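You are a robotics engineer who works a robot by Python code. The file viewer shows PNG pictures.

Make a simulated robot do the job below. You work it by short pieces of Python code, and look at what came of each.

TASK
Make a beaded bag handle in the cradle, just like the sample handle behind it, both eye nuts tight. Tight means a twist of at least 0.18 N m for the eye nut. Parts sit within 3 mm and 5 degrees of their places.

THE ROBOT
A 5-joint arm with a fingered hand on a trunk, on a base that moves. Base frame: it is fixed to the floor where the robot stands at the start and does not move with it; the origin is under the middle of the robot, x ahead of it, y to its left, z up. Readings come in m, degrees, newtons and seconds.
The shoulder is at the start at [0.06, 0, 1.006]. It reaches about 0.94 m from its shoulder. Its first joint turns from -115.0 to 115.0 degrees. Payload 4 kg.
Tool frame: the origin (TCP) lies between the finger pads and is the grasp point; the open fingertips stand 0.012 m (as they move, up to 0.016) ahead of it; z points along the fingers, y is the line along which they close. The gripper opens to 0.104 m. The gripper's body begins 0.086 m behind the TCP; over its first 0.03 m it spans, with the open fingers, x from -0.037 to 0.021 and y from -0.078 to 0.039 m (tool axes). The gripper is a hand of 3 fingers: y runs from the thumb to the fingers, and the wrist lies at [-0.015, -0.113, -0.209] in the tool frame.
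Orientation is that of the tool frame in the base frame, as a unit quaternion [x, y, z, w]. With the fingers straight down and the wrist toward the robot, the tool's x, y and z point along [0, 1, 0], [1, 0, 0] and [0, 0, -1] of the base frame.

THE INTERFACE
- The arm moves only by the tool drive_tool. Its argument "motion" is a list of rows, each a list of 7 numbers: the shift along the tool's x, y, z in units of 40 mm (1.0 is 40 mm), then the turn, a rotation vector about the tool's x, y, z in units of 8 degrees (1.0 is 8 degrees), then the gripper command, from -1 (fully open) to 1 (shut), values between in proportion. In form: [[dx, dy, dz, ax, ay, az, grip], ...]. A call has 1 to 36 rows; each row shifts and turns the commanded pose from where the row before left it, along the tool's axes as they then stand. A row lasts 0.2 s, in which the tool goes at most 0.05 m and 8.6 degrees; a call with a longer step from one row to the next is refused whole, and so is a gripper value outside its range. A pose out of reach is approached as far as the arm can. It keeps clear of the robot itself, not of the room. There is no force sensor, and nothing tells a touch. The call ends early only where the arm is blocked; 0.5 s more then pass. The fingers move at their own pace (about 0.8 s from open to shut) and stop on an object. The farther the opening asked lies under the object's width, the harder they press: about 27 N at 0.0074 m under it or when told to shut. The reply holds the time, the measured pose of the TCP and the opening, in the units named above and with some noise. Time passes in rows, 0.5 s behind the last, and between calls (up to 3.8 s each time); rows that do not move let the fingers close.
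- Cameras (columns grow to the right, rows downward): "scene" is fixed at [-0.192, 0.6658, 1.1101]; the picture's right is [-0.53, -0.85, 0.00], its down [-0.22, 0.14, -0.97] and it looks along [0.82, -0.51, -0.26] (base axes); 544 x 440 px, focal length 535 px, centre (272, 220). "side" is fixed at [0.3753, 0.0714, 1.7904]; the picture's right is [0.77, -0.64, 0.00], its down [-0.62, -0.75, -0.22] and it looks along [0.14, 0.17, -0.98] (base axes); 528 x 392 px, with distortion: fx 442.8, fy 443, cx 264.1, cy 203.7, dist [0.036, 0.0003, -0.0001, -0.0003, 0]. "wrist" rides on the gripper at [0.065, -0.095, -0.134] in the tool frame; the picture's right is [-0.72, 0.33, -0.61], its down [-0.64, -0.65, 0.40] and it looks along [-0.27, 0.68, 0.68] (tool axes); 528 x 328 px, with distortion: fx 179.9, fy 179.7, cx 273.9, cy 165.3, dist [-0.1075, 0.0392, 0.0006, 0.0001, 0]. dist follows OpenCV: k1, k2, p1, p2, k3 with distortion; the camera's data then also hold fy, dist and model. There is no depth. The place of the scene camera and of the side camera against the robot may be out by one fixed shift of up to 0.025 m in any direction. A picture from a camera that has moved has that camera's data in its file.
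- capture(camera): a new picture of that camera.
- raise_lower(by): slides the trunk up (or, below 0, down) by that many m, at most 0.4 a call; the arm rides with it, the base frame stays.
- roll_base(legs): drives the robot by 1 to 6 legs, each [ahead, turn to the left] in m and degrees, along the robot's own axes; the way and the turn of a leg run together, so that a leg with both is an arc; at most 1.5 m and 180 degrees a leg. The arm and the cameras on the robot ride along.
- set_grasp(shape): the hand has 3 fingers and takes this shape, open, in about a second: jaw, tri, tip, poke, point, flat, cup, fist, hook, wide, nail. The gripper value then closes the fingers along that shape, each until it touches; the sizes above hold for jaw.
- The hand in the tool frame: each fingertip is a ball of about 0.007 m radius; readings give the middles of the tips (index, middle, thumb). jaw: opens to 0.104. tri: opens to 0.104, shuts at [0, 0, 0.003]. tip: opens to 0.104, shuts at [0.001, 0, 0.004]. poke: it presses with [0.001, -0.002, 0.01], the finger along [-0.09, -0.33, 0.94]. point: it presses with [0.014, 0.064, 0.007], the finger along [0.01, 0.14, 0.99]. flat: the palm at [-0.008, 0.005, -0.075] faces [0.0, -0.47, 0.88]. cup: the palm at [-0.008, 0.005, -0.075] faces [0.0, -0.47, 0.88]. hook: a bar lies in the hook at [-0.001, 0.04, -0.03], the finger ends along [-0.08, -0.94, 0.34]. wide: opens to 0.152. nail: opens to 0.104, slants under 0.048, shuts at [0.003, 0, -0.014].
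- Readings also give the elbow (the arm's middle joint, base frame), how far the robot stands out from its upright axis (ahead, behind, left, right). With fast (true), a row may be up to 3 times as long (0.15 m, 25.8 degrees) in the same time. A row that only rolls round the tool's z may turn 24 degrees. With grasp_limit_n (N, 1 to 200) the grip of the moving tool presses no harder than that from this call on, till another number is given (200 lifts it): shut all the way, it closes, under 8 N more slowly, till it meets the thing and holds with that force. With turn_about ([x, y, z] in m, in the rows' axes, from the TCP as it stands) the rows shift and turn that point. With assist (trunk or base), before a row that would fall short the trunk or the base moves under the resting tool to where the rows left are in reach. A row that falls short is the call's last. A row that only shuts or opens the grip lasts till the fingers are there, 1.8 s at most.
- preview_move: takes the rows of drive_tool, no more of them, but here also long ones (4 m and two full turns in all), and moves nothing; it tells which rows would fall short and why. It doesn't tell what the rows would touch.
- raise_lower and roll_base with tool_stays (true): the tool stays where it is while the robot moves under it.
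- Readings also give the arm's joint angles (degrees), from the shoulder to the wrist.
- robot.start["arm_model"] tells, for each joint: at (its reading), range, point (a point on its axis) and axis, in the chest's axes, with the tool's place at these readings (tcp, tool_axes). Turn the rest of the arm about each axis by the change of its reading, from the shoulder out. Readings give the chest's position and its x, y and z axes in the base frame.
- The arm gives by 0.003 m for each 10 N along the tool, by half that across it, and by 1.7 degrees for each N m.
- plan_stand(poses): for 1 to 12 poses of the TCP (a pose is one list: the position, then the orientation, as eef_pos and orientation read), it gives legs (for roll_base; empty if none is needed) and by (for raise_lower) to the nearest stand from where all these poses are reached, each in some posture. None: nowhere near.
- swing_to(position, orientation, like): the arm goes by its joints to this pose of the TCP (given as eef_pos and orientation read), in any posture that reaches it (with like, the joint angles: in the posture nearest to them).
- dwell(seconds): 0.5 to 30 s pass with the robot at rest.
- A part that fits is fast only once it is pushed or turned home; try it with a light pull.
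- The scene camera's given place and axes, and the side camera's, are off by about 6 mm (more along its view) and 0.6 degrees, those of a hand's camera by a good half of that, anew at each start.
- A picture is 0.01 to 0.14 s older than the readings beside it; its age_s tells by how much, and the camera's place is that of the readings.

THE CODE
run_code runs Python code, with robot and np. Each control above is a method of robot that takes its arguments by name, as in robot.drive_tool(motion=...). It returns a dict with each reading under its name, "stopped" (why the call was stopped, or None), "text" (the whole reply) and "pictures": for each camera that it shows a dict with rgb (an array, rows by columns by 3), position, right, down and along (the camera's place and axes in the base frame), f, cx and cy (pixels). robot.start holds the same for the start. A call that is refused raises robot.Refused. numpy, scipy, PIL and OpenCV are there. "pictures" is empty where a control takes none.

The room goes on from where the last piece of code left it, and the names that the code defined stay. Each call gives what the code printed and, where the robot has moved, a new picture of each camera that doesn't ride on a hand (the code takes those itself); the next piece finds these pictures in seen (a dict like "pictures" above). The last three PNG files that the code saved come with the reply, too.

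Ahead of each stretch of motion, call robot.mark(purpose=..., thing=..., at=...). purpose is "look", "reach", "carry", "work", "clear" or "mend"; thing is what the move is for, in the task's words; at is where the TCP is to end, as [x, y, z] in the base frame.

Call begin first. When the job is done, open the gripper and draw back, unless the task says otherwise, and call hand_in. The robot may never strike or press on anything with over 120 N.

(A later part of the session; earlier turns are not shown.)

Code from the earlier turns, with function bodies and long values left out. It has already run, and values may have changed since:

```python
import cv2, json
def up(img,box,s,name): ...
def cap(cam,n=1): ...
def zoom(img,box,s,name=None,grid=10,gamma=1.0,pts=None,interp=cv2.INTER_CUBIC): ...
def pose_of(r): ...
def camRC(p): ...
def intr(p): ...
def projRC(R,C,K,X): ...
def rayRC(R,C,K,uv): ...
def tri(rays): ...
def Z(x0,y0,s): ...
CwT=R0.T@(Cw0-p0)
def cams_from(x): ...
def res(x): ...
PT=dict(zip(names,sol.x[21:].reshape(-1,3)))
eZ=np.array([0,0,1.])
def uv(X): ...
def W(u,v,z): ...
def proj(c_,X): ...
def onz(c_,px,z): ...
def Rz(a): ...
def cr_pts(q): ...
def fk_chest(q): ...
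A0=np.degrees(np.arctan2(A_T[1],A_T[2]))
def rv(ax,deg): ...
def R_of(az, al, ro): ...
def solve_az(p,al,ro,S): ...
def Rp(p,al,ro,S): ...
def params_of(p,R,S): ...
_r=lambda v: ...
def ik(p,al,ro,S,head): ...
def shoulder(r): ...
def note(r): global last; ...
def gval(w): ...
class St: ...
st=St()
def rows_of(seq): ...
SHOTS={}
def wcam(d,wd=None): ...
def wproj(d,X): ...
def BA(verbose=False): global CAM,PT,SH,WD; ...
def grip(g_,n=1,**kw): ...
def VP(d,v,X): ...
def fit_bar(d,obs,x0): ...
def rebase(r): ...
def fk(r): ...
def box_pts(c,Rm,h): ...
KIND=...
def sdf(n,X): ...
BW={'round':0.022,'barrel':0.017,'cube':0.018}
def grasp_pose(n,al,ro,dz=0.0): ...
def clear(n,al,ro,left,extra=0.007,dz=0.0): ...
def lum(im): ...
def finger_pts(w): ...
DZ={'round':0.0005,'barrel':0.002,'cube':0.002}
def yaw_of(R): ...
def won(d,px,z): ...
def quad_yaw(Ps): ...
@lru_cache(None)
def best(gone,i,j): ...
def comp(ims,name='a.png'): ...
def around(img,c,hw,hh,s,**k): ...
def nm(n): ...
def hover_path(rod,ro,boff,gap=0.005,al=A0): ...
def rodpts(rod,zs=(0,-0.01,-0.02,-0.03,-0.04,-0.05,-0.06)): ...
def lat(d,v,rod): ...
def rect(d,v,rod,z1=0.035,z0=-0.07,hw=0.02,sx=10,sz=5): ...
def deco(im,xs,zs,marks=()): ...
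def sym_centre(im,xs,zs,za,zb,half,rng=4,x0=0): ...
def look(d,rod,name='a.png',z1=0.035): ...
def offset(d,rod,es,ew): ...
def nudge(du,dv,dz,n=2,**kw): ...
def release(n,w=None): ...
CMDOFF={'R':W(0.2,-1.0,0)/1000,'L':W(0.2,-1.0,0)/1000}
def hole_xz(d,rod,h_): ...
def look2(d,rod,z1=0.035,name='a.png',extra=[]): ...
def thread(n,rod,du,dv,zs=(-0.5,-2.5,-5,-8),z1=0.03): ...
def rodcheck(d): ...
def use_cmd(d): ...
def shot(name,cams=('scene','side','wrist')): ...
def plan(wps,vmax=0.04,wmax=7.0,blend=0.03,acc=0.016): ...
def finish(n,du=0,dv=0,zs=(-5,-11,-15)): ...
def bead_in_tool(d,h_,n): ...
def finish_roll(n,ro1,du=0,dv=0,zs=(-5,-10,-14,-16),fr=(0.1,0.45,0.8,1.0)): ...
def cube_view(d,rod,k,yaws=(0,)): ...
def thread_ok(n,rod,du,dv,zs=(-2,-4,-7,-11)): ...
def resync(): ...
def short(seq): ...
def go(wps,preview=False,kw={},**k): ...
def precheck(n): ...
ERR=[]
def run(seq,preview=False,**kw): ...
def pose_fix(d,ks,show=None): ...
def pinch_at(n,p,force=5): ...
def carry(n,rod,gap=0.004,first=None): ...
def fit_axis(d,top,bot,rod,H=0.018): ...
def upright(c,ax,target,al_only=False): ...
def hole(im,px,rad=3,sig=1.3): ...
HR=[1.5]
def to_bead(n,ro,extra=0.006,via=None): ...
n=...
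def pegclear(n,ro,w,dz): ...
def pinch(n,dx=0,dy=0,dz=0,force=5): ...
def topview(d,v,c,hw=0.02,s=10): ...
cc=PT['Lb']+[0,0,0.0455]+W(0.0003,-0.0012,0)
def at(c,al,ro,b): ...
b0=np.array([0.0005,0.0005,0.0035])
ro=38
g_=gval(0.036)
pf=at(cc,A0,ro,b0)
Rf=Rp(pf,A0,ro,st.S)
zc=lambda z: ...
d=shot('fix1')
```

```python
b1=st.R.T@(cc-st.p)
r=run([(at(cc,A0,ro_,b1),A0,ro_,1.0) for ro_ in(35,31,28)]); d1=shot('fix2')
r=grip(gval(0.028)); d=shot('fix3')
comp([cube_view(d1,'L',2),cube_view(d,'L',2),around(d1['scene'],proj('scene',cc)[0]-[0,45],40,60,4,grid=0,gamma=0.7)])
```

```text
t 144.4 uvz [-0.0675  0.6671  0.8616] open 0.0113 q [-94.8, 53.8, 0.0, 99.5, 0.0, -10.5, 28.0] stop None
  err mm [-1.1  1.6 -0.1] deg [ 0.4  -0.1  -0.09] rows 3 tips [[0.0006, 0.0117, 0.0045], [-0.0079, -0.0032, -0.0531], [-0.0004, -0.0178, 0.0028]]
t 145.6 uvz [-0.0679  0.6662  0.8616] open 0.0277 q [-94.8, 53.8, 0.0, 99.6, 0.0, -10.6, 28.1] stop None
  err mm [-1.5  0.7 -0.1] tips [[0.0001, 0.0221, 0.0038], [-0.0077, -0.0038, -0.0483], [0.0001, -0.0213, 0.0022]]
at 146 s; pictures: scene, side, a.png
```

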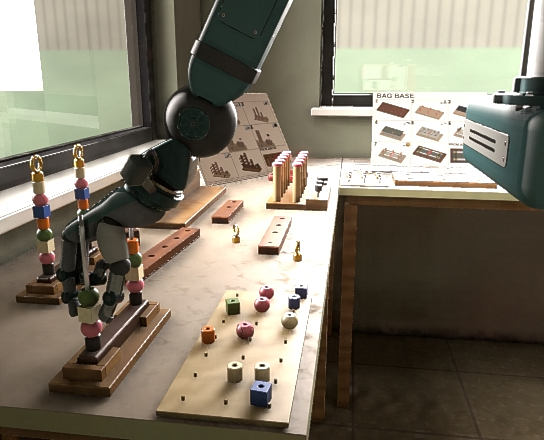

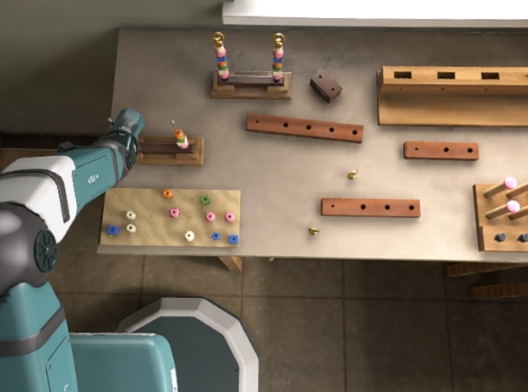

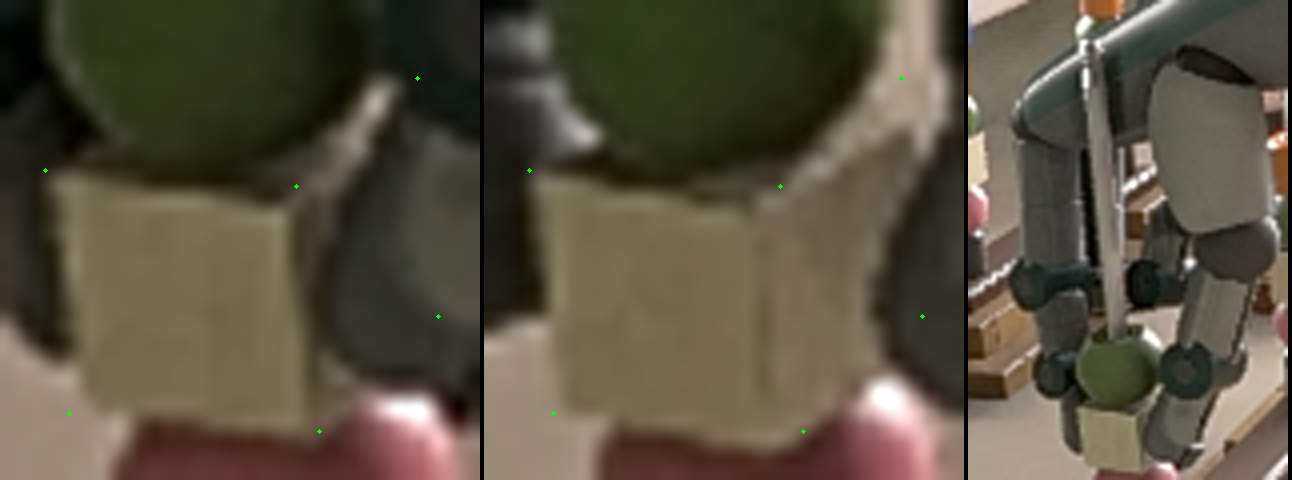

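```python
def face_w(d,rod,k):
    c=PT[rod+'b']+[0,0,0.018*k+0.009]; s=lat(d,'scene',rod); h=np.cross(eZ,s)
    xs=np.arange(-16,16,0.1); zs=np.arange(-5,3,0.5)
    X=(c-h*0.007)+xs[None,:,None]/1000*s+zs[:,None,None]/1000*eZ
    m=proj('scene',X.reshape(-1,3)).reshape(len(zs),len(xs),2).astype(np.float32)
    pr=cv2.remap(d['scene'].astype(np.float32),m[...,0],m[...,1],cv2.INTER_CUBIC).mean(0)
    g_=np.linalg.norm(np.gradient(pr,axis=0),axis=1)
    def pk(a,b): i=np.where((xs>a)&(xs<b))[0]; return xs[i[g_[i].argmax()]]
    l,m_,r_=pk(-14.5,-8.5),pk(1,8),pk(9.5,15); return round(l,2),round(m_,2),round(r_,2),'front',round(m_-l,2)
for k in ('rel_green2','fix0','fix1','fix2','fix3'): print(k,face_w(SHOTS[k],'L',2))
print('R',face_w(SHOTS['rel_green2'],'R',2))
g_=gval(0.042); bt=np.array([0.0003,-0.0288,0.003]); ro=28
def thumb_to(u,v): return at(cc+W(u,v,0.5)/1000,A0,ro,bt)
p1=thumb_to(5.5,-20.5); print(uv(p1-st.p)*1000)
r=run([(st.p+(p1-st.p)*f_,A0,ro,g_) for f_ in(0,0.4,0.85,1)]); d=shot('fix4'); print(face_w(d,'L',2))
comp([cube_view(d,'L',2),around(d['wrist'],(255,208),25,24,10,grid=0,gamma=0.8)])
```

```text
rel_green2 (np.float64(-11.3), np.float64(3.3), np.float64(13.2), 'front', np.float64(14.6))
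fix0 (np.float64(-12.1), np.float64(3.5), np.float64(9.6), 'front', np.float64(15.6))
fix1 (np.float64(-11.0), np.float64(1.9), np.float64(9.6), 'front', np.float64(12.9))
fix2 (np.float64(-11.5), np.float64(2.9), np.float64(10.3), 'front', np.float64(14.4))
fix3 (np.float64(-10.6), np.float64(2.5), np.float64(9.6), 'front', np.float64(13.1))
R (np.float64(-10.6), np.float64(6.0), np.float64(12.8), 'front', np.float64(16.6))
[14.39491494  7.30797395 -1.57147761]
t 147.2 uvz [-0.0532  0.6719  0.8594] open 0.0391 q [-93.5, 54.4, 0.0, 98.3, 0.0, -9.8, 28.0] stop None
  err mm [-1.2 -0.9 -0.7] deg [ 0.18  0.04 -0.02] rows 4 tips [[0.0005, 0.0281, 0.0043], [-0.0081, -0.0029, -0.0477], [0.0002, -0.029, 0.0023]]
(np.float64(-11.7), np.float64(1.5), np.float64(13.7), 'front', np.float64(13.2))
at 147 s; pictures: scene, side, a.png
```

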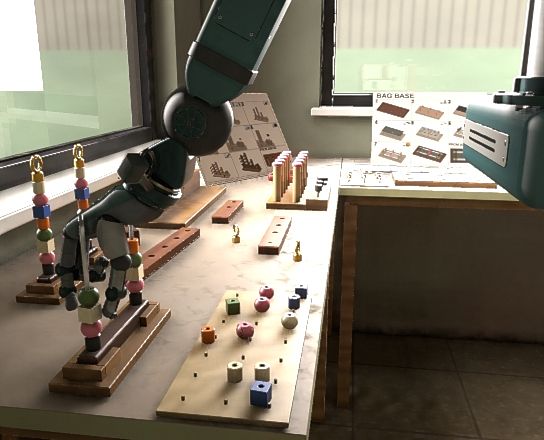

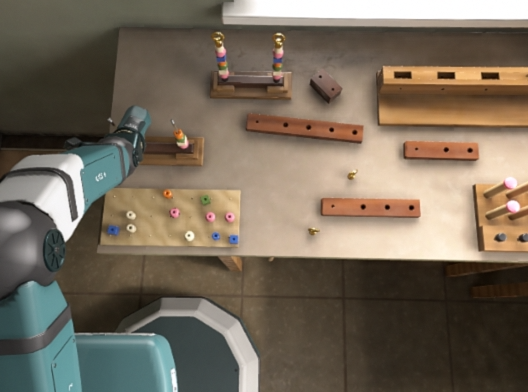

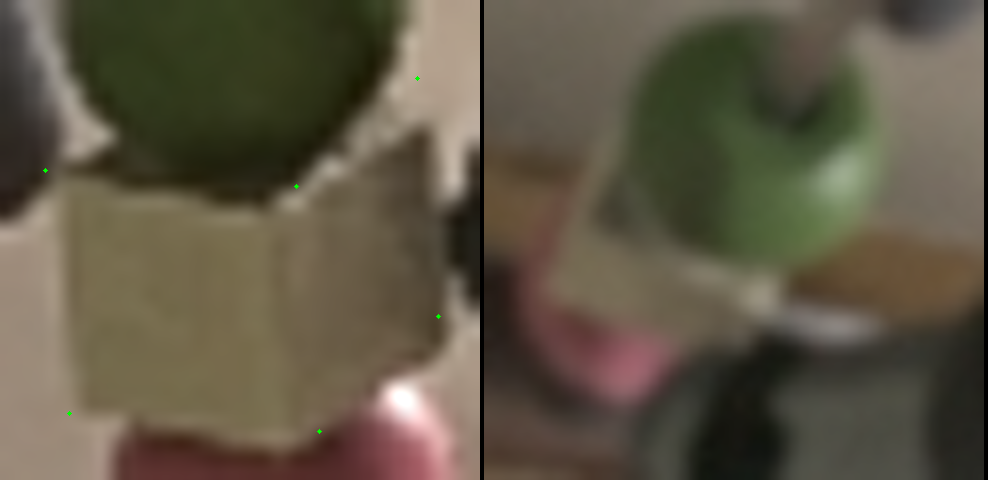

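```python
robot.mark(purpose='mend',thing='cream cube bead',at=(st.p+W(0,0.005,0)).tolist())
r=nudge(0.3,4.0,0,n=3); d=shot('fix5'); print(face_w(d,'L',2))
comp([cube_view(d,'L',2),around(d['wrist'],(255,208),25,24,10,grid=0,gamma=0.8)])
```

```text
t 148.4 uvz [-0.0526  0.6773  0.8594] open 0.0391 q [-93.3, 54.9, 0.0, 97.2, 0.0, -9.3, 27.9] stop None
  err mm [-0.9  0.6 -0.7] deg [ 0.1  -0.11  0.1 ] rows 3 tips [[0.0005, 0.0281, 0.0043], [-0.0081, -0.0029, -0.0477], [0.0002, -0.029, 0.0023]]
(np.float64(-12.1), np.float64(4.2), np.float64(9.6), 'front', np.float64(16.3))
at 148 s; pictures: scene, side, a.png
```

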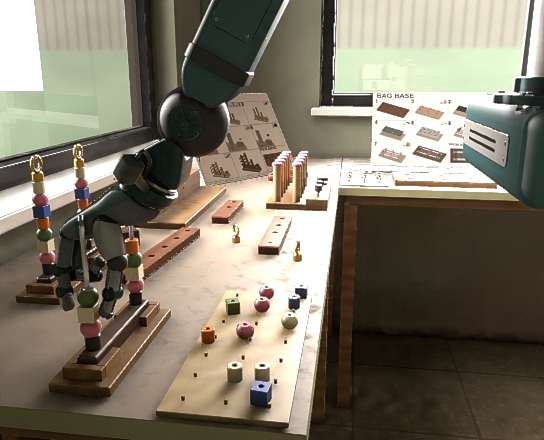

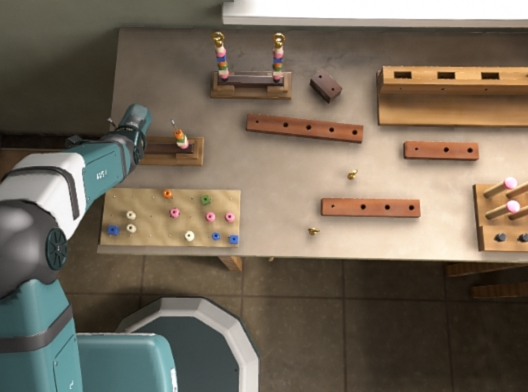

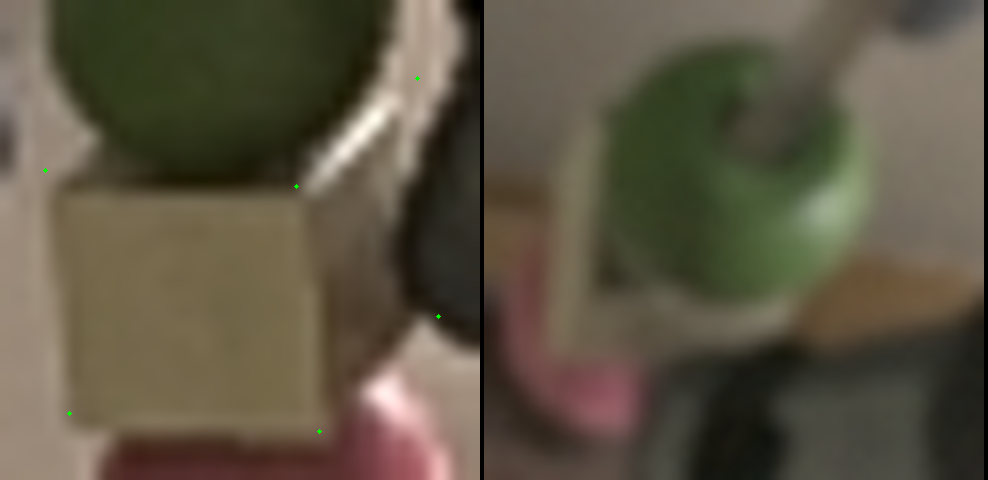

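```python
p=st.p.copy()
r=run([(p+W(*q_)/1000,A0,ro,g_) for q_ in((-1,-1.5,0),(-6,-2,0),(-10.5,-1.6,0),(-11.3,-0.8,0))]); d=shot('fix6'); print(face_w(d,'L',2))
comp([cube_view(d,'L',2),around(d['wrist'],(262,208),25,24,10,grid=0,gamma=0.8),topview(d,'wrist',PT['Lb']+[0,0,0.036],0.02,12)])
```

```text
t 149.5 uvz [-0.0626  0.6772  0.8607] open 0.0392 q [-94.3, 54.9, 0.0, 97.1, 0.0, -9.2, 28.0] stop None
  err mm [0.4 1.2 0.6] deg [ 0.21 -0.   -0.08] rows 4 tips [[0.0005, 0.0281, 0.0043], [-0.0081, -0.0029, -0.0477], [0.0002, -0.029, 0.0023]]
(np.float64(-12.1), np.float64(3.7), np.float64(11.3), 'front', np.float64(15.8))
at 150 s; pictures: scene, side, a.png
```

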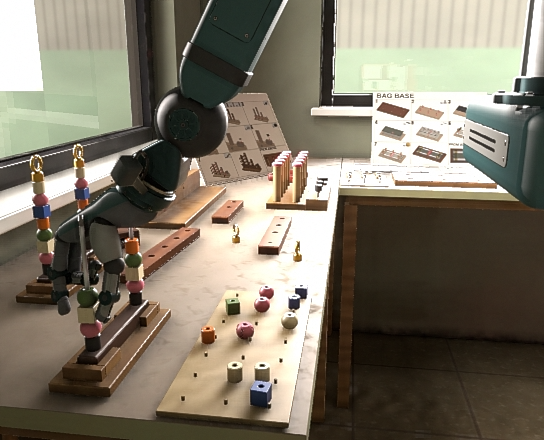

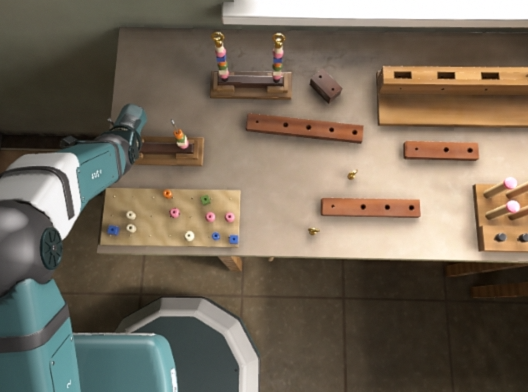

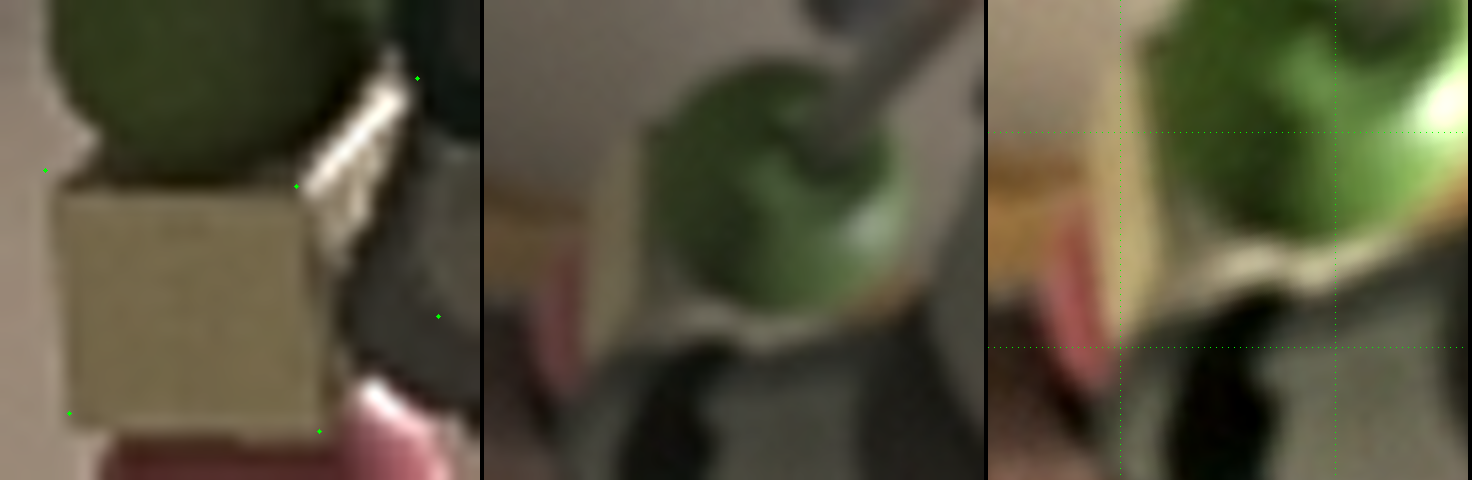

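```python
r=nudge(-0.5,0.9,0,n=1); d=shot('fix7'); print(face_w(d,'L',2))
comp([cube_view(d,'L',2),topview(d,'wrist',PT['Lb']+[0,0,0.036],0.02,12)])
```

```text
t 149.9 uvz [-0.0624  0.6774  0.8596] open 0.039 q [-94.4, 55.0, 0.0, 97.1, 0.0, -9.2, 28.1] stop None
  err mm [ 1.1  0.5 -0.5] deg [ 0.21 -0.   -0.12] rows 1 tips [[0.0005, 0.0281, 0.0043], [-0.0081, -0.0029, -0.0477], [0.0002, -0.029, 0.0023]]
(np.float64(-12.4), np.float64(3.2), np.float64(10.4), 'front', np.float64(15.6))
at 150 s; pictures: scene, side, a.png
```

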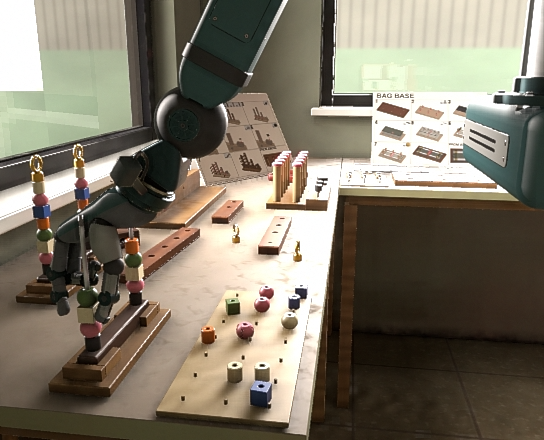

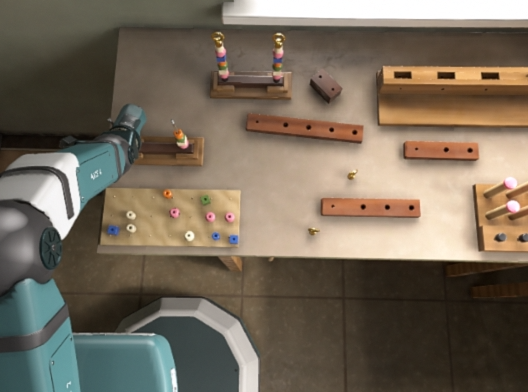

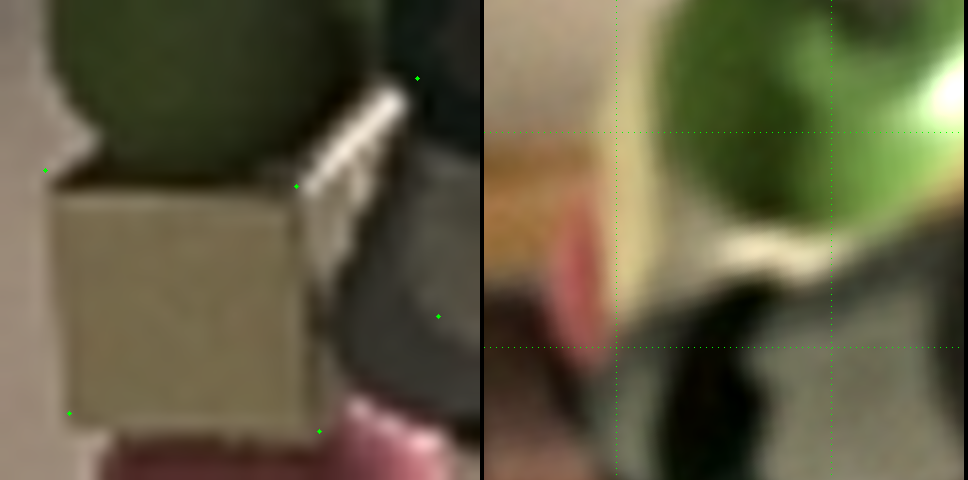

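```python
p1=at(cc+W(0.003,0,0),A0,28,b0)
robot.mark(purpose='clear',thing='cream cube bead',at=(p1+[0,0,0.12]).tolist())
def to_bead(n,ro,extra=0.006,pre=[]):
    p,R=grasp_pose(n,A0,ro,DZ[KIND[n]]); g_=gval(BW[KIND[n]]+extra); q=uv(pre[-1][0] if pre else st.p); t=uv(p)
    robot.mark(purpose='reach',thing=nm(n),at=p.tolist())
    head=pre+[(W(q[0],q[1],1.0),st.al,st.ro,st.g,0.012),(W(0.7*q[0]+0.3*t[0],0.59,1.0),A0,0.7*st.ro+0.3*ro,g_,0.04)]
    for tail in ([(p+[0,0,0.05],A0,ro,g_,0.025)],[(p+W(0.015,0.005,0.06),A0,ro,g_,0.02),(p+[0,0,0.026],A0,ro,g_,0.008)],[(p+W(0.035,0.01,0.055),A0,ro,g_,0.02),(p+[0,0,0.026],A0,ro,g_,0.008)],[(p+W(0.05,0.03,0.06),A0,ro,g_,0.03),(p+W(0.02,0.008,0.03),A0,ro,g_,0.01),(p+[0,0,0.023],A0,ro,g_,0.005)]):
        seq=plan(head+tail+[(p,A0,ro,g_)],vmax=0.04,acc=0.009)
        if not short(seq): break
    else: raise RuntimeError(short(seq))
    run(seq); print(np.round(ERR[-1],1)); HR[0]=4; d=precheck(n); HR[0]=2.5
    return d
n='orange2'
d=to_bead(n,8,extra=0.008,pre=[(p1+[0,0,0.003],A0,28,st.g,0.003),(p1+[0,0,0.05],A0,28,st.g,0.01)])
comp([cube_view(d,'L',2),cube_view(d,'R',2)],'b.png'); print(face_w(d,'L',2),face_w(d,'R',2))
```

```text
t 154.0 uvz [0.0185 0.5584 0.7985] open 0.0225 q [-87.3, 55.7, 0.0, 117.2, 0.0, -30.1, 8.4] stop None
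  err mm [-0.   0.2 -0.6] deg [ 0.09  0.27 -0.47] rows 17 tips [[0.0003, 0.0186, 0.004], [-0.0095, -0.005, -0.0488], [-0.0003, -0.02, 0.0023]]
[-0.   0.2 -0.6 -0.8 -0.8 -0. ]
hole [269.4 199.3] bead in tool [-0.7  1.5  5.8]
(np.float64(-12.4), np.float64(3.6), np.float64(10.9), 'front', np.float64(16.0)) (np.float64(-10.8), np.float64(6.0), np.float64(12.6), 'front', np.float64(16.8))
at 154 s; pictures: scene, side, a.png, b.png
```

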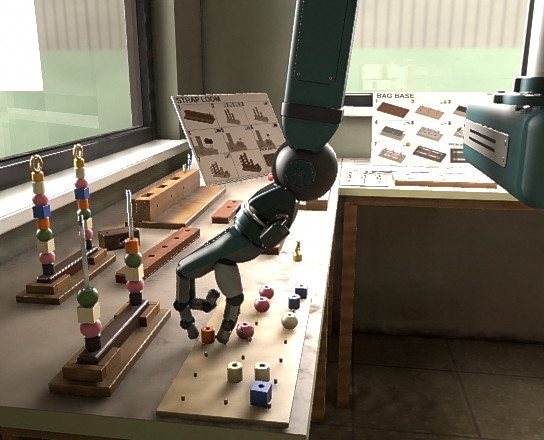

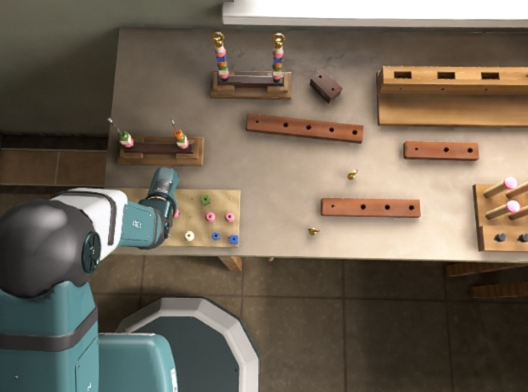

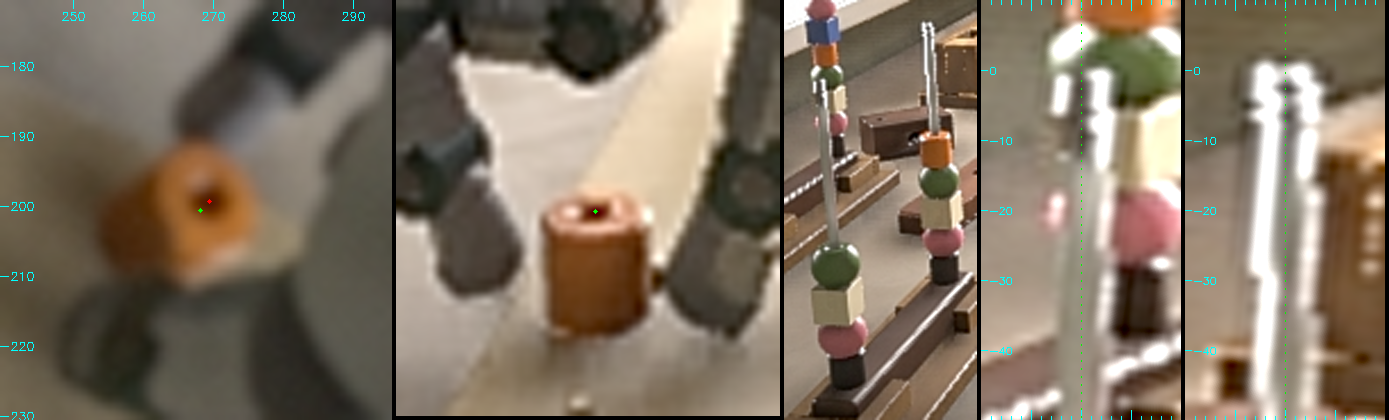

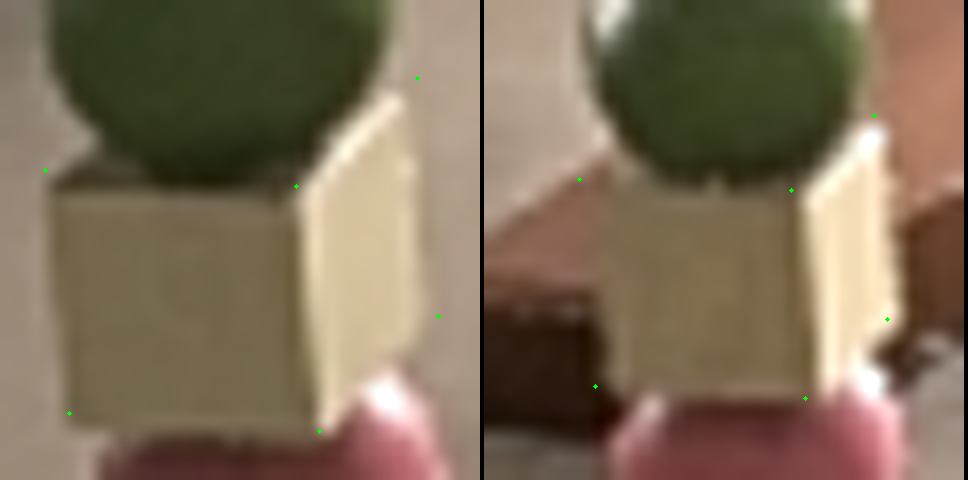

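```python
CMDOFF['L']=W(0.6,-1.2,0)/1000
d=pinch(n,dx=-0.6,dy=0.7)
d=carry(n,'L')
```

```text
t 155.1 uvz [0.0187 0.5585 0.7984] open 0.0132 q [-87.2, 55.8, 0.0, 117.0, 0.0, -30.0, 8.3] stop None
  err mm [-0.6 -0.3 -0.7] deg [ 0.09  0.27 -0.39] rows 2 tips [[0.0008, 0.0121, 0.004], [-0.009, -0.0033, -0.0501], [0.0005, -0.015, 0.0021]]
hole [269.3 198.9] bead in tool [-0.4  1.8  5.8]
t 158.1 uvz [-0.0676  0.6642  0.9866] open 0.0117 q [-95.8, 37.5, 0.0, 102.1, 0.0, 3.4, 8.0] stop None
  err mm [-0.4 -0.2  0.5] deg [-0.06 -0.03 -0.03] rows 13 tips [[0.0008, 0.0121, 0.004], [-0.0075, -0.0028, -0.0568], [0.0002, -0.014, 0.0025]]
[-0.4 -0.2  0.5 -0.3 -1.5  0. ]
hole px [269.2 198.7] hole lateral 0.7 z 21.8 rod wrist [-1.35 -1.25 -1.45] ew 2.05
at 158 s; pictures: scene, side, a.png
```

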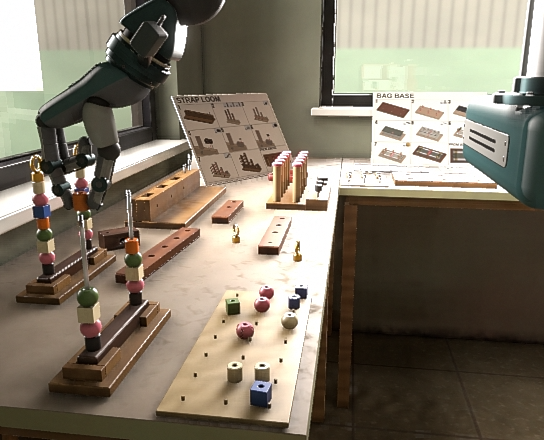

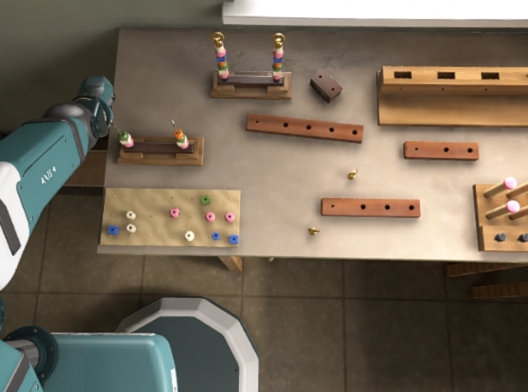

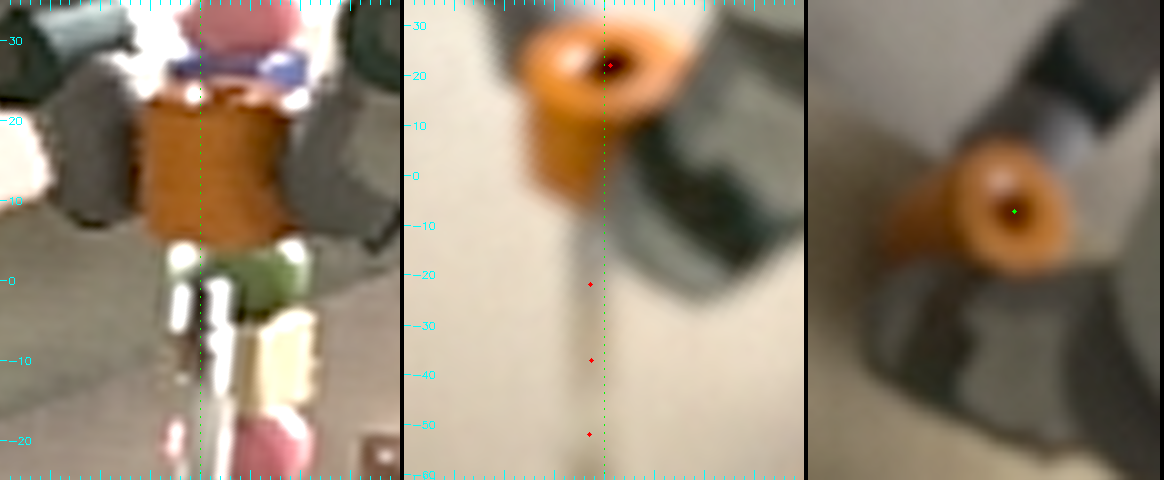

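```python
if thread_ok(n,'L',-0.3,2.0,zs=(-1,-2.5,-4.5,-7.5,-11)):
    finish(n)
    n='bcube1'; DZ['cube']=0.0025; d=to_bead(n,18,extra=0.008)
```

```text
t 159.4 uvz [-0.0671  0.6669  0.9746] open 0.0117 q [-95.8, 39.2, 0.0, 101.4, 0.0, 2.5, 8.0] stop None
  err mm [ 0.5  0.5 -0.5] deg [-0.06 -0.03 -0.04] rows 5 tips [[0.0008, 0.0121, 0.004], [-0.0075, -0.0028, -0.0568], [0.0002, -0.014, 0.0025]]
hole px [269.2 198.7] hole lateral -0.54 z 12.8 rod wrist [-0.55 -1.05 -0.75] ew 0.21
shift in hand [0. 0.] dz -0.5 -0.9 OK
t 160.3 uvz [-0.0684  0.666   0.9598] open 0.0117 q [-95.9, 40.9, 0.0, 101.4, 0.0, 0.7, 8.1] stop None
  err mm [-0.8 -0.5 -0.3] deg [-0.09  0.08 -0.04] rows 3 tips [[0.0008, 0.0121, 0.004], [-0.0075, -0.0028, -0.0568], [0.0002, -0.014, 0.0025]]
t 161.6 uvz [-0.0685  0.666   0.9601] open 0.0234 q [-95.9, 40.9, 0.0, 101.4, 0.0, 0.7, 8.1] stop None
  err mm [-0.9 -0.5 -0. ] tips [[0.0002, 0.0186, 0.004], [-0.0075, -0.0046, -0.0508], [0.0003, -0.0201, 0.0029]]
t 164.9 uvz [-0.0997  0.4716  0.7993] open 0.0258 q [-102.1, 54.5, 0.0, 129.8, 0.0, -41.5, 18.2] stop None
  err mm [-2.  -0.3 -0.3] deg [0.12 0.26 0.01] rows 15 tips [[0.0006, 0.0192, 0.0043], [-0.0088, -0.0039, -0.0467], [0.0006, -0.021, 0.0029]]
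[-2.  -0.3 -0.3 -2.1 -0.7 -1. ]
hole [269.6 199.9] bead in tool [-2.1  1.4  6. ]
at 165 s; pictures: scene, side, b.png, a.png
```

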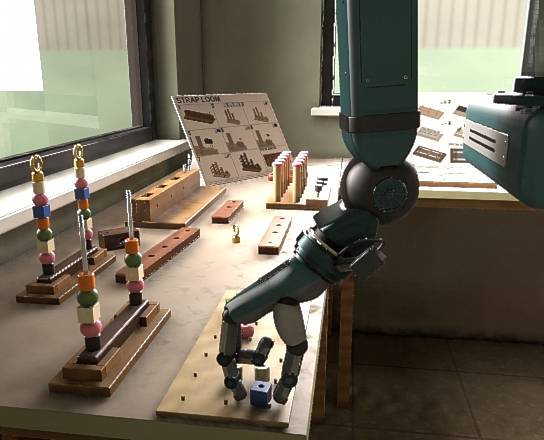

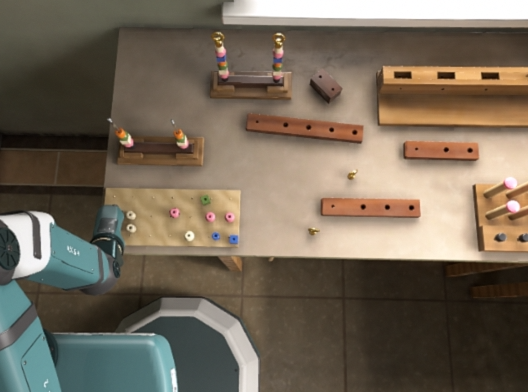

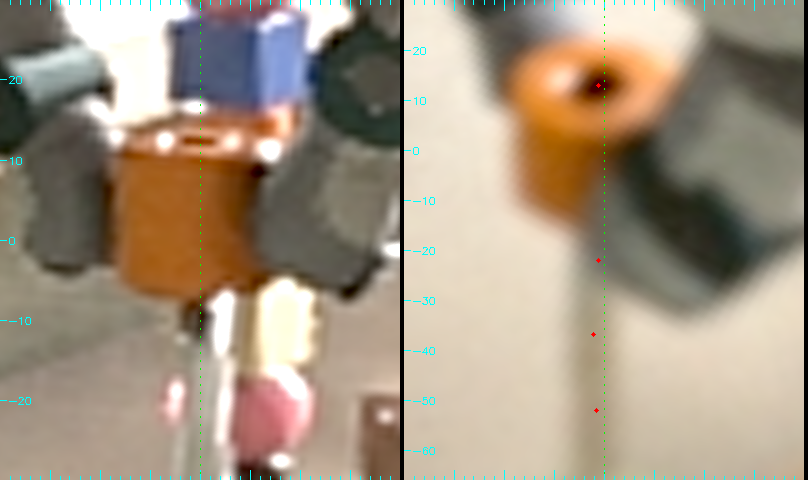

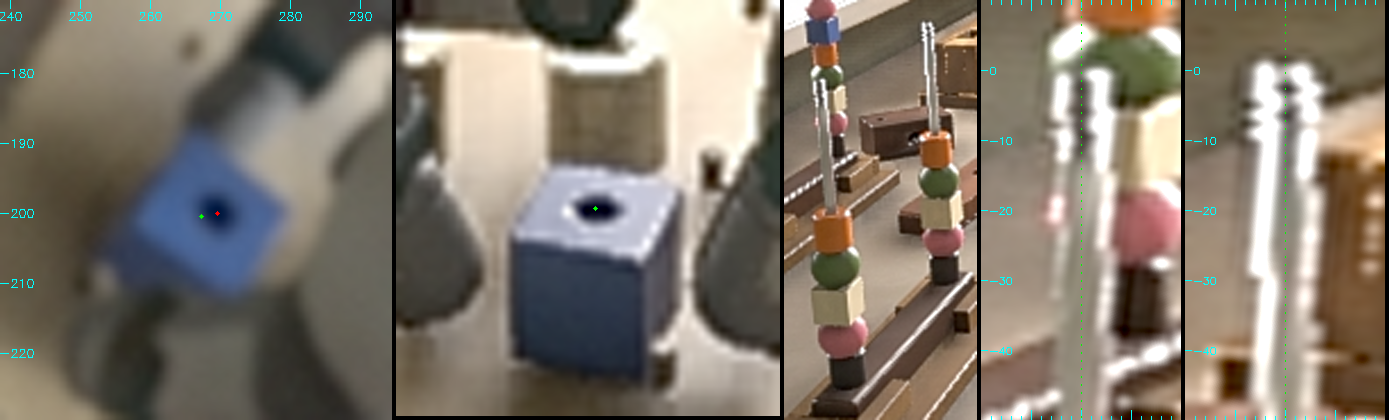

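```python
CMDOFF['L']=W(0.7,-0.5,0)/1000
d=pinch(n,dx=-2.4,dy=0.5,force=4)
d=carry(n,'L')
```

```text
t 166.0 uvz [-0.0961  0.4715  0.7985] open 0.0165 q [-101.7, 54.5, 0.0, 129.9, 0.0, -41.5, 17.9] stop None
  err mm [-0.8 -0.8 -1.1] deg [ 0.22 -0.07  0.22] rows 2 tips [[0.0, 0.0125, 0.0042], [-0.0088, -0.0037, -0.0493], [0.0006, -0.0159, 0.0029]]
hole [267.6 198.7] bead in tool [0.2 1.4 6.4]
t 169.0 uvz [-0.0679  0.6657  0.9877] open 0.0122 q [-95.2, 37.5, 0.0, 102.6, 0.0, 2.8, 18.0] stop None
  err mm [-1.8  0.2  1.2] deg [ 0.04  0.05 -0.02] rows 14 tips [[0.0, 0.0125, 0.0042], [-0.0082, -0.0034, -0.0553], [0.0008, -0.0159, 0.0023]]
[-1.8  0.2  1.2 -0.7 -0.8 -0.1]
hole px [267.1 198.3] hole lateral 0.12 z 22.4 rod wrist [-0.25 -0.35  2.95] ew 0.37
at 169 s; pictures: scene, side, a.png
```

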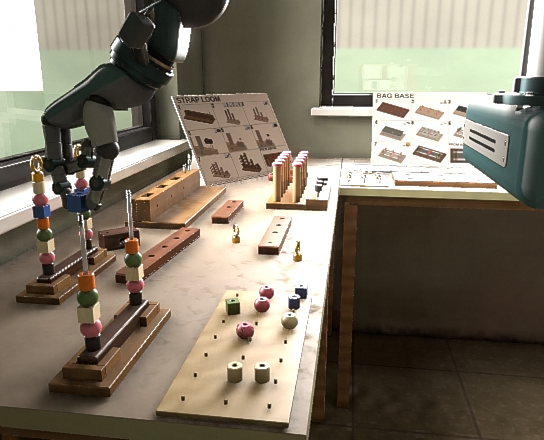

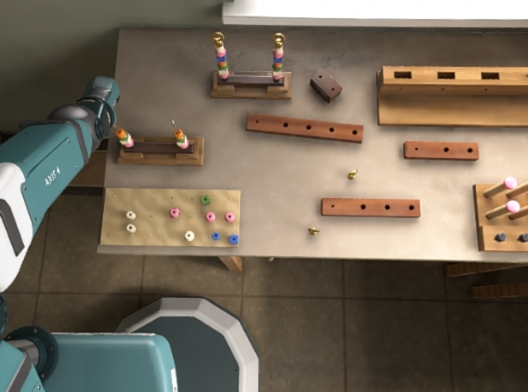

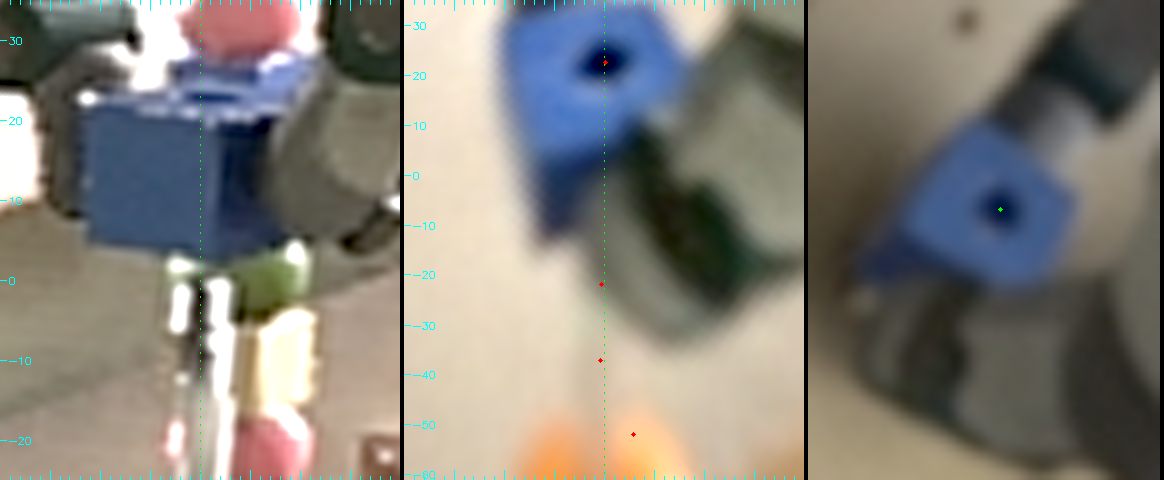

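```python
if thread_ok(n,'L',0.2,0.8,zs=(-2,-4,-7,-11)):
    d=finish_roll(n,4,0,0,zs=(-8,-22,-38,-50,-55.5,-56.5),fr=(0,0.1,0.3,0.6,0.9,1.0))
    comp([cube_view(d,'L',5),around(d['wrist'],(272,198),28,24,10,grid=0,gamma=0.8),topview(d,'wrist',PT['Lb']+[0,0,0.108],0.02,12)]); print(face_w(d,'L',5))
```

```text
t 170.2 uvz [-0.0661  0.6659  0.9767] open 0.0123 q [-95.1, 38.9, 0.0, 102.5, 0.0, 1.5, 17.9] stop None
  err mm [-0.2 -0.4  1.2] deg [ 0.07 -0.06  0.01] rows 4 tips [[0.0, 0.0125, 0.0042], [-0.0082, -0.0034, -0.0553], [0.0008, -0.0159, 0.0023]]
hole px [267.1 198.2] hole lateral -0.2 z 12.7 rod wrist [ 0.65  0.05 -1.25] ew -0.25
shift in hand [ 0.  -0.1] dz 1.2 -0.7 OK
t 171.7 uvz [-0.0669  0.6666  0.9187] open 0.0137 q [-95.9, 46.0, 0.0, 100.5, 0.0, -3.7, 3.9] stop None
  err mm [-0.4  0.2 -0.4] deg [ 0.23 -0.04 -0.03] rows 6 tips [[0.0, 0.0125, 0.0042], [-0.0082, -0.0034, -0.0553], [0.0008, -0.0159, 0.0023]]
tool yaw 3.012350696823652
(np.float64(-12.3), np.float64(4.2), np.float64(9.7), 'front', np.float64(16.5))
at 172 s; pictures: scene, side, b.png, a.png
```

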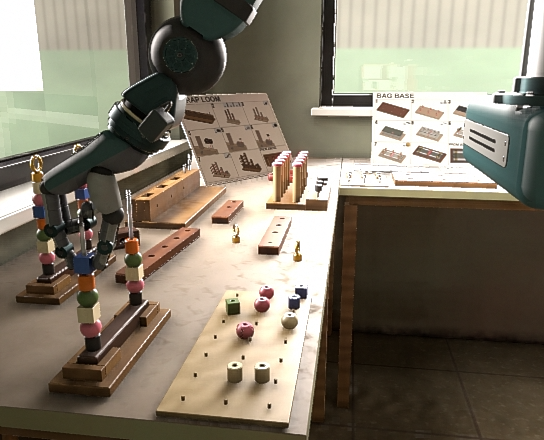

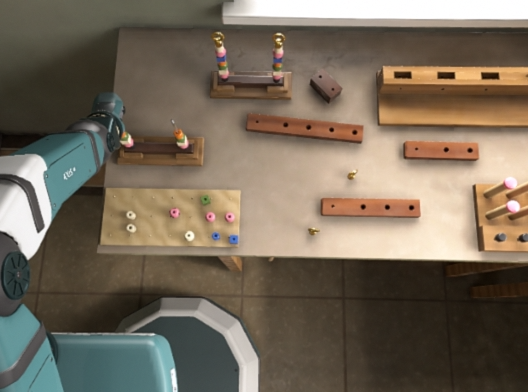

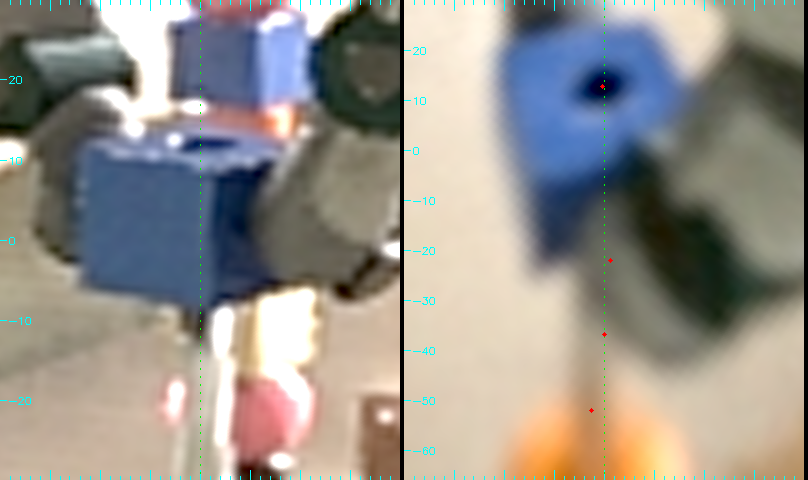

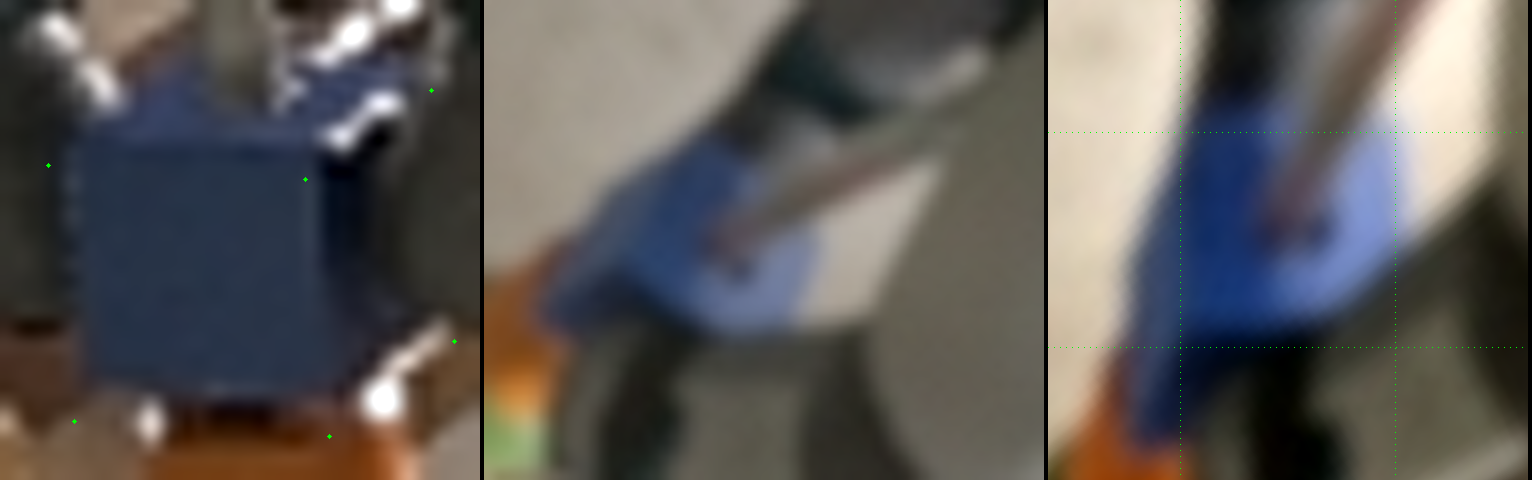

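```python
r=nudge(-0.3,0.5,-2.0,n=1); release(n,0.032)
n='pinkC'; d=to_bead(n,15,extra=0.007)
comp([cube_view(d,'L',5),cube_view(d,'L',2),topview(d,'side',PT['Lb']+[0,0,0.108],0.02,12)],'b.png'); print(face_w(d,'L',5),face_w(d,'L',2))
```

```text
t 172.2 uvz [-0.0664  0.6672  0.9159] open 0.0137 q [-95.9, 46.3, 0.0, 100.4, 0.0, -3.9, 4.0] stop None
  err mm [ 0.4  0.4 -1.2] deg [ 0.13 -0.08 -0.05] rows 1 tips [[0.0, 0.0125, 0.0042], [-0.0082, -0.0034, -0.0553], [0.0008, -0.0159, 0.0023]]
t 173.6 uvz [-0.0663  0.6672  0.916 ] open 0.0315 q [-95.9, 46.3, 0.0, 100.4, 0.0, -3.9, 4.0] stop None
  err mm [ 0.5  0.4 -1.1] tips [[0.0002, 0.023, 0.0041], [-0.0087, -0.0035, -0.0477], [-0.0002, -0.0239, 0.0033]]
t 177.2 uvz [0.1179 0.5043 0.7988] open 0.0284 q [-73.9, 54.8, 0.0, 124.8, 0.0, -36.7, 14.9] stop None
  err mm [-1.  -1.5  0.5] deg [ 0.1  -0.13  0.02] rows 17 tips [[-0.0004, 0.0215, 0.004], [-0.0087, -0.0044, -0.0463], [0.0004, -0.023, 0.0031]]
[-1.  -1.5  0.5 -0.6 -1.9  0.1]
hole [269.2 198.3] bead in tool [-0.3  1.8  5. ]
(np.float64(-14.4), np.float64(4.6), np.float64(12.3), 'front', np.float64(19.0)) (np.float64(-12.3), np.float64(3.7), np.float64(11.2), 'front', np.float64(16.0))
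at 177 s; pictures: scene, side, a.png, b.png
```

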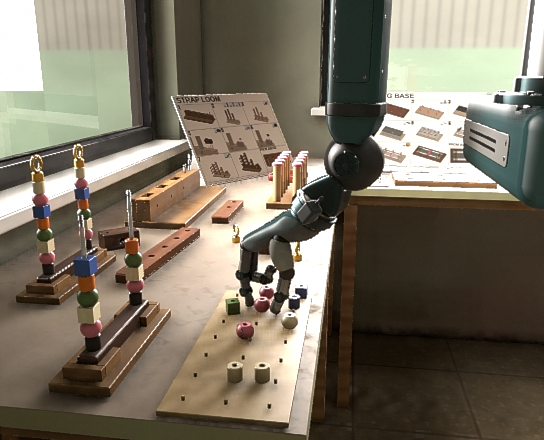

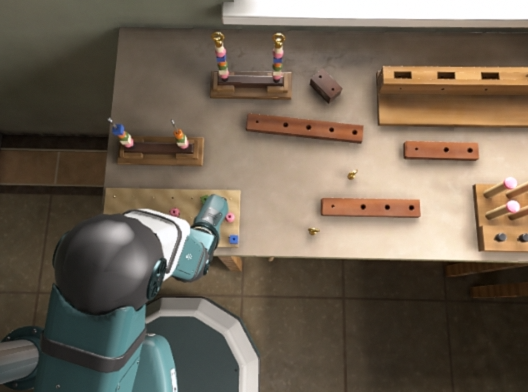

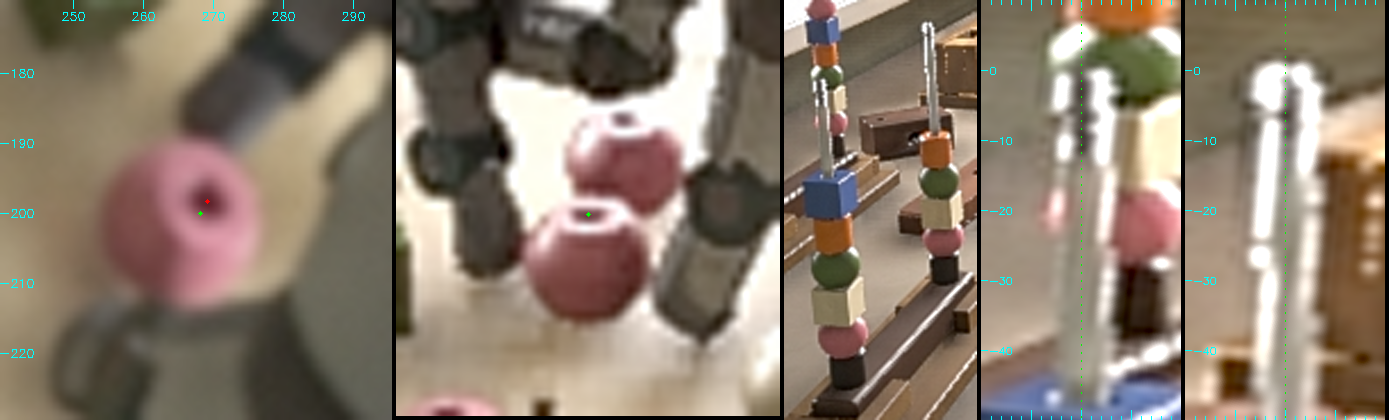

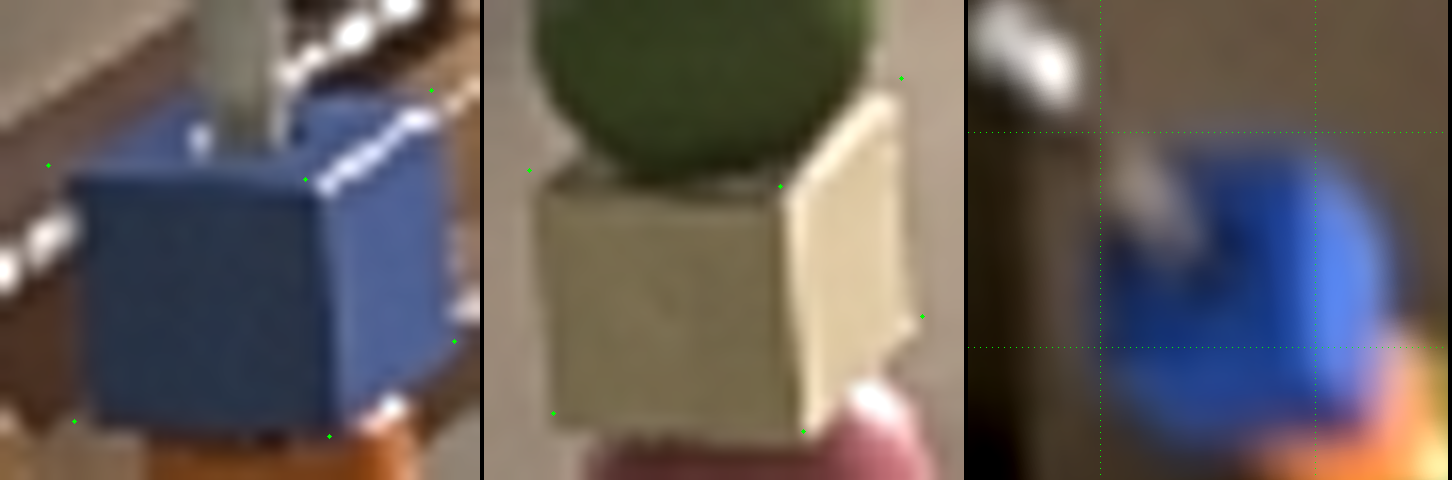

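```python
d=pinch(n,dx=-0.4,dy=1.2)
d=carry(n,'L')
```

```text
t 178.7 uvz [0.1199 0.5074 0.7975] open 0.0181 q [-73.8, 54.8, 0.0, 124.6, 0.0, -36.4, 14.8] stop None
  err mm [ 0.1  0.7 -0.8] deg [-0.03 -0.02  0.04] rows 2 tips [[0.0002, 0.015, 0.0044], [-0.0093, -0.0037, -0.0519], [0.0, -0.017, 0.0029]]
hole [269.1 198.8] bead in tool [-0.4  1.3  5. ]
t 182.1 uvz [-0.0669  0.6646  0.9849] open 0.0181 q [-95.4, 37.7, 0.0, 102.3, 0.0, 3.0, 15.1] stop None
  err mm [ 0.1 -1.1 -0.4] deg [-0.01  0.13 -0.04] rows 15 tips [[0.0002, 0.015, 0.0044], [-0.0089, -0.0032, -0.0568], [0.0, -0.017, 0.0029]]
[ 0.1 -1.1 -0.4 -0.5 -1.3 -0.1]
hole px [269.3 199.3] hole lateral 1.23 z 22.5 rod wrist [ 0.15 -0.35  0.05] ew 1.18
at 182 s; pictures: scene, side, a.png
```

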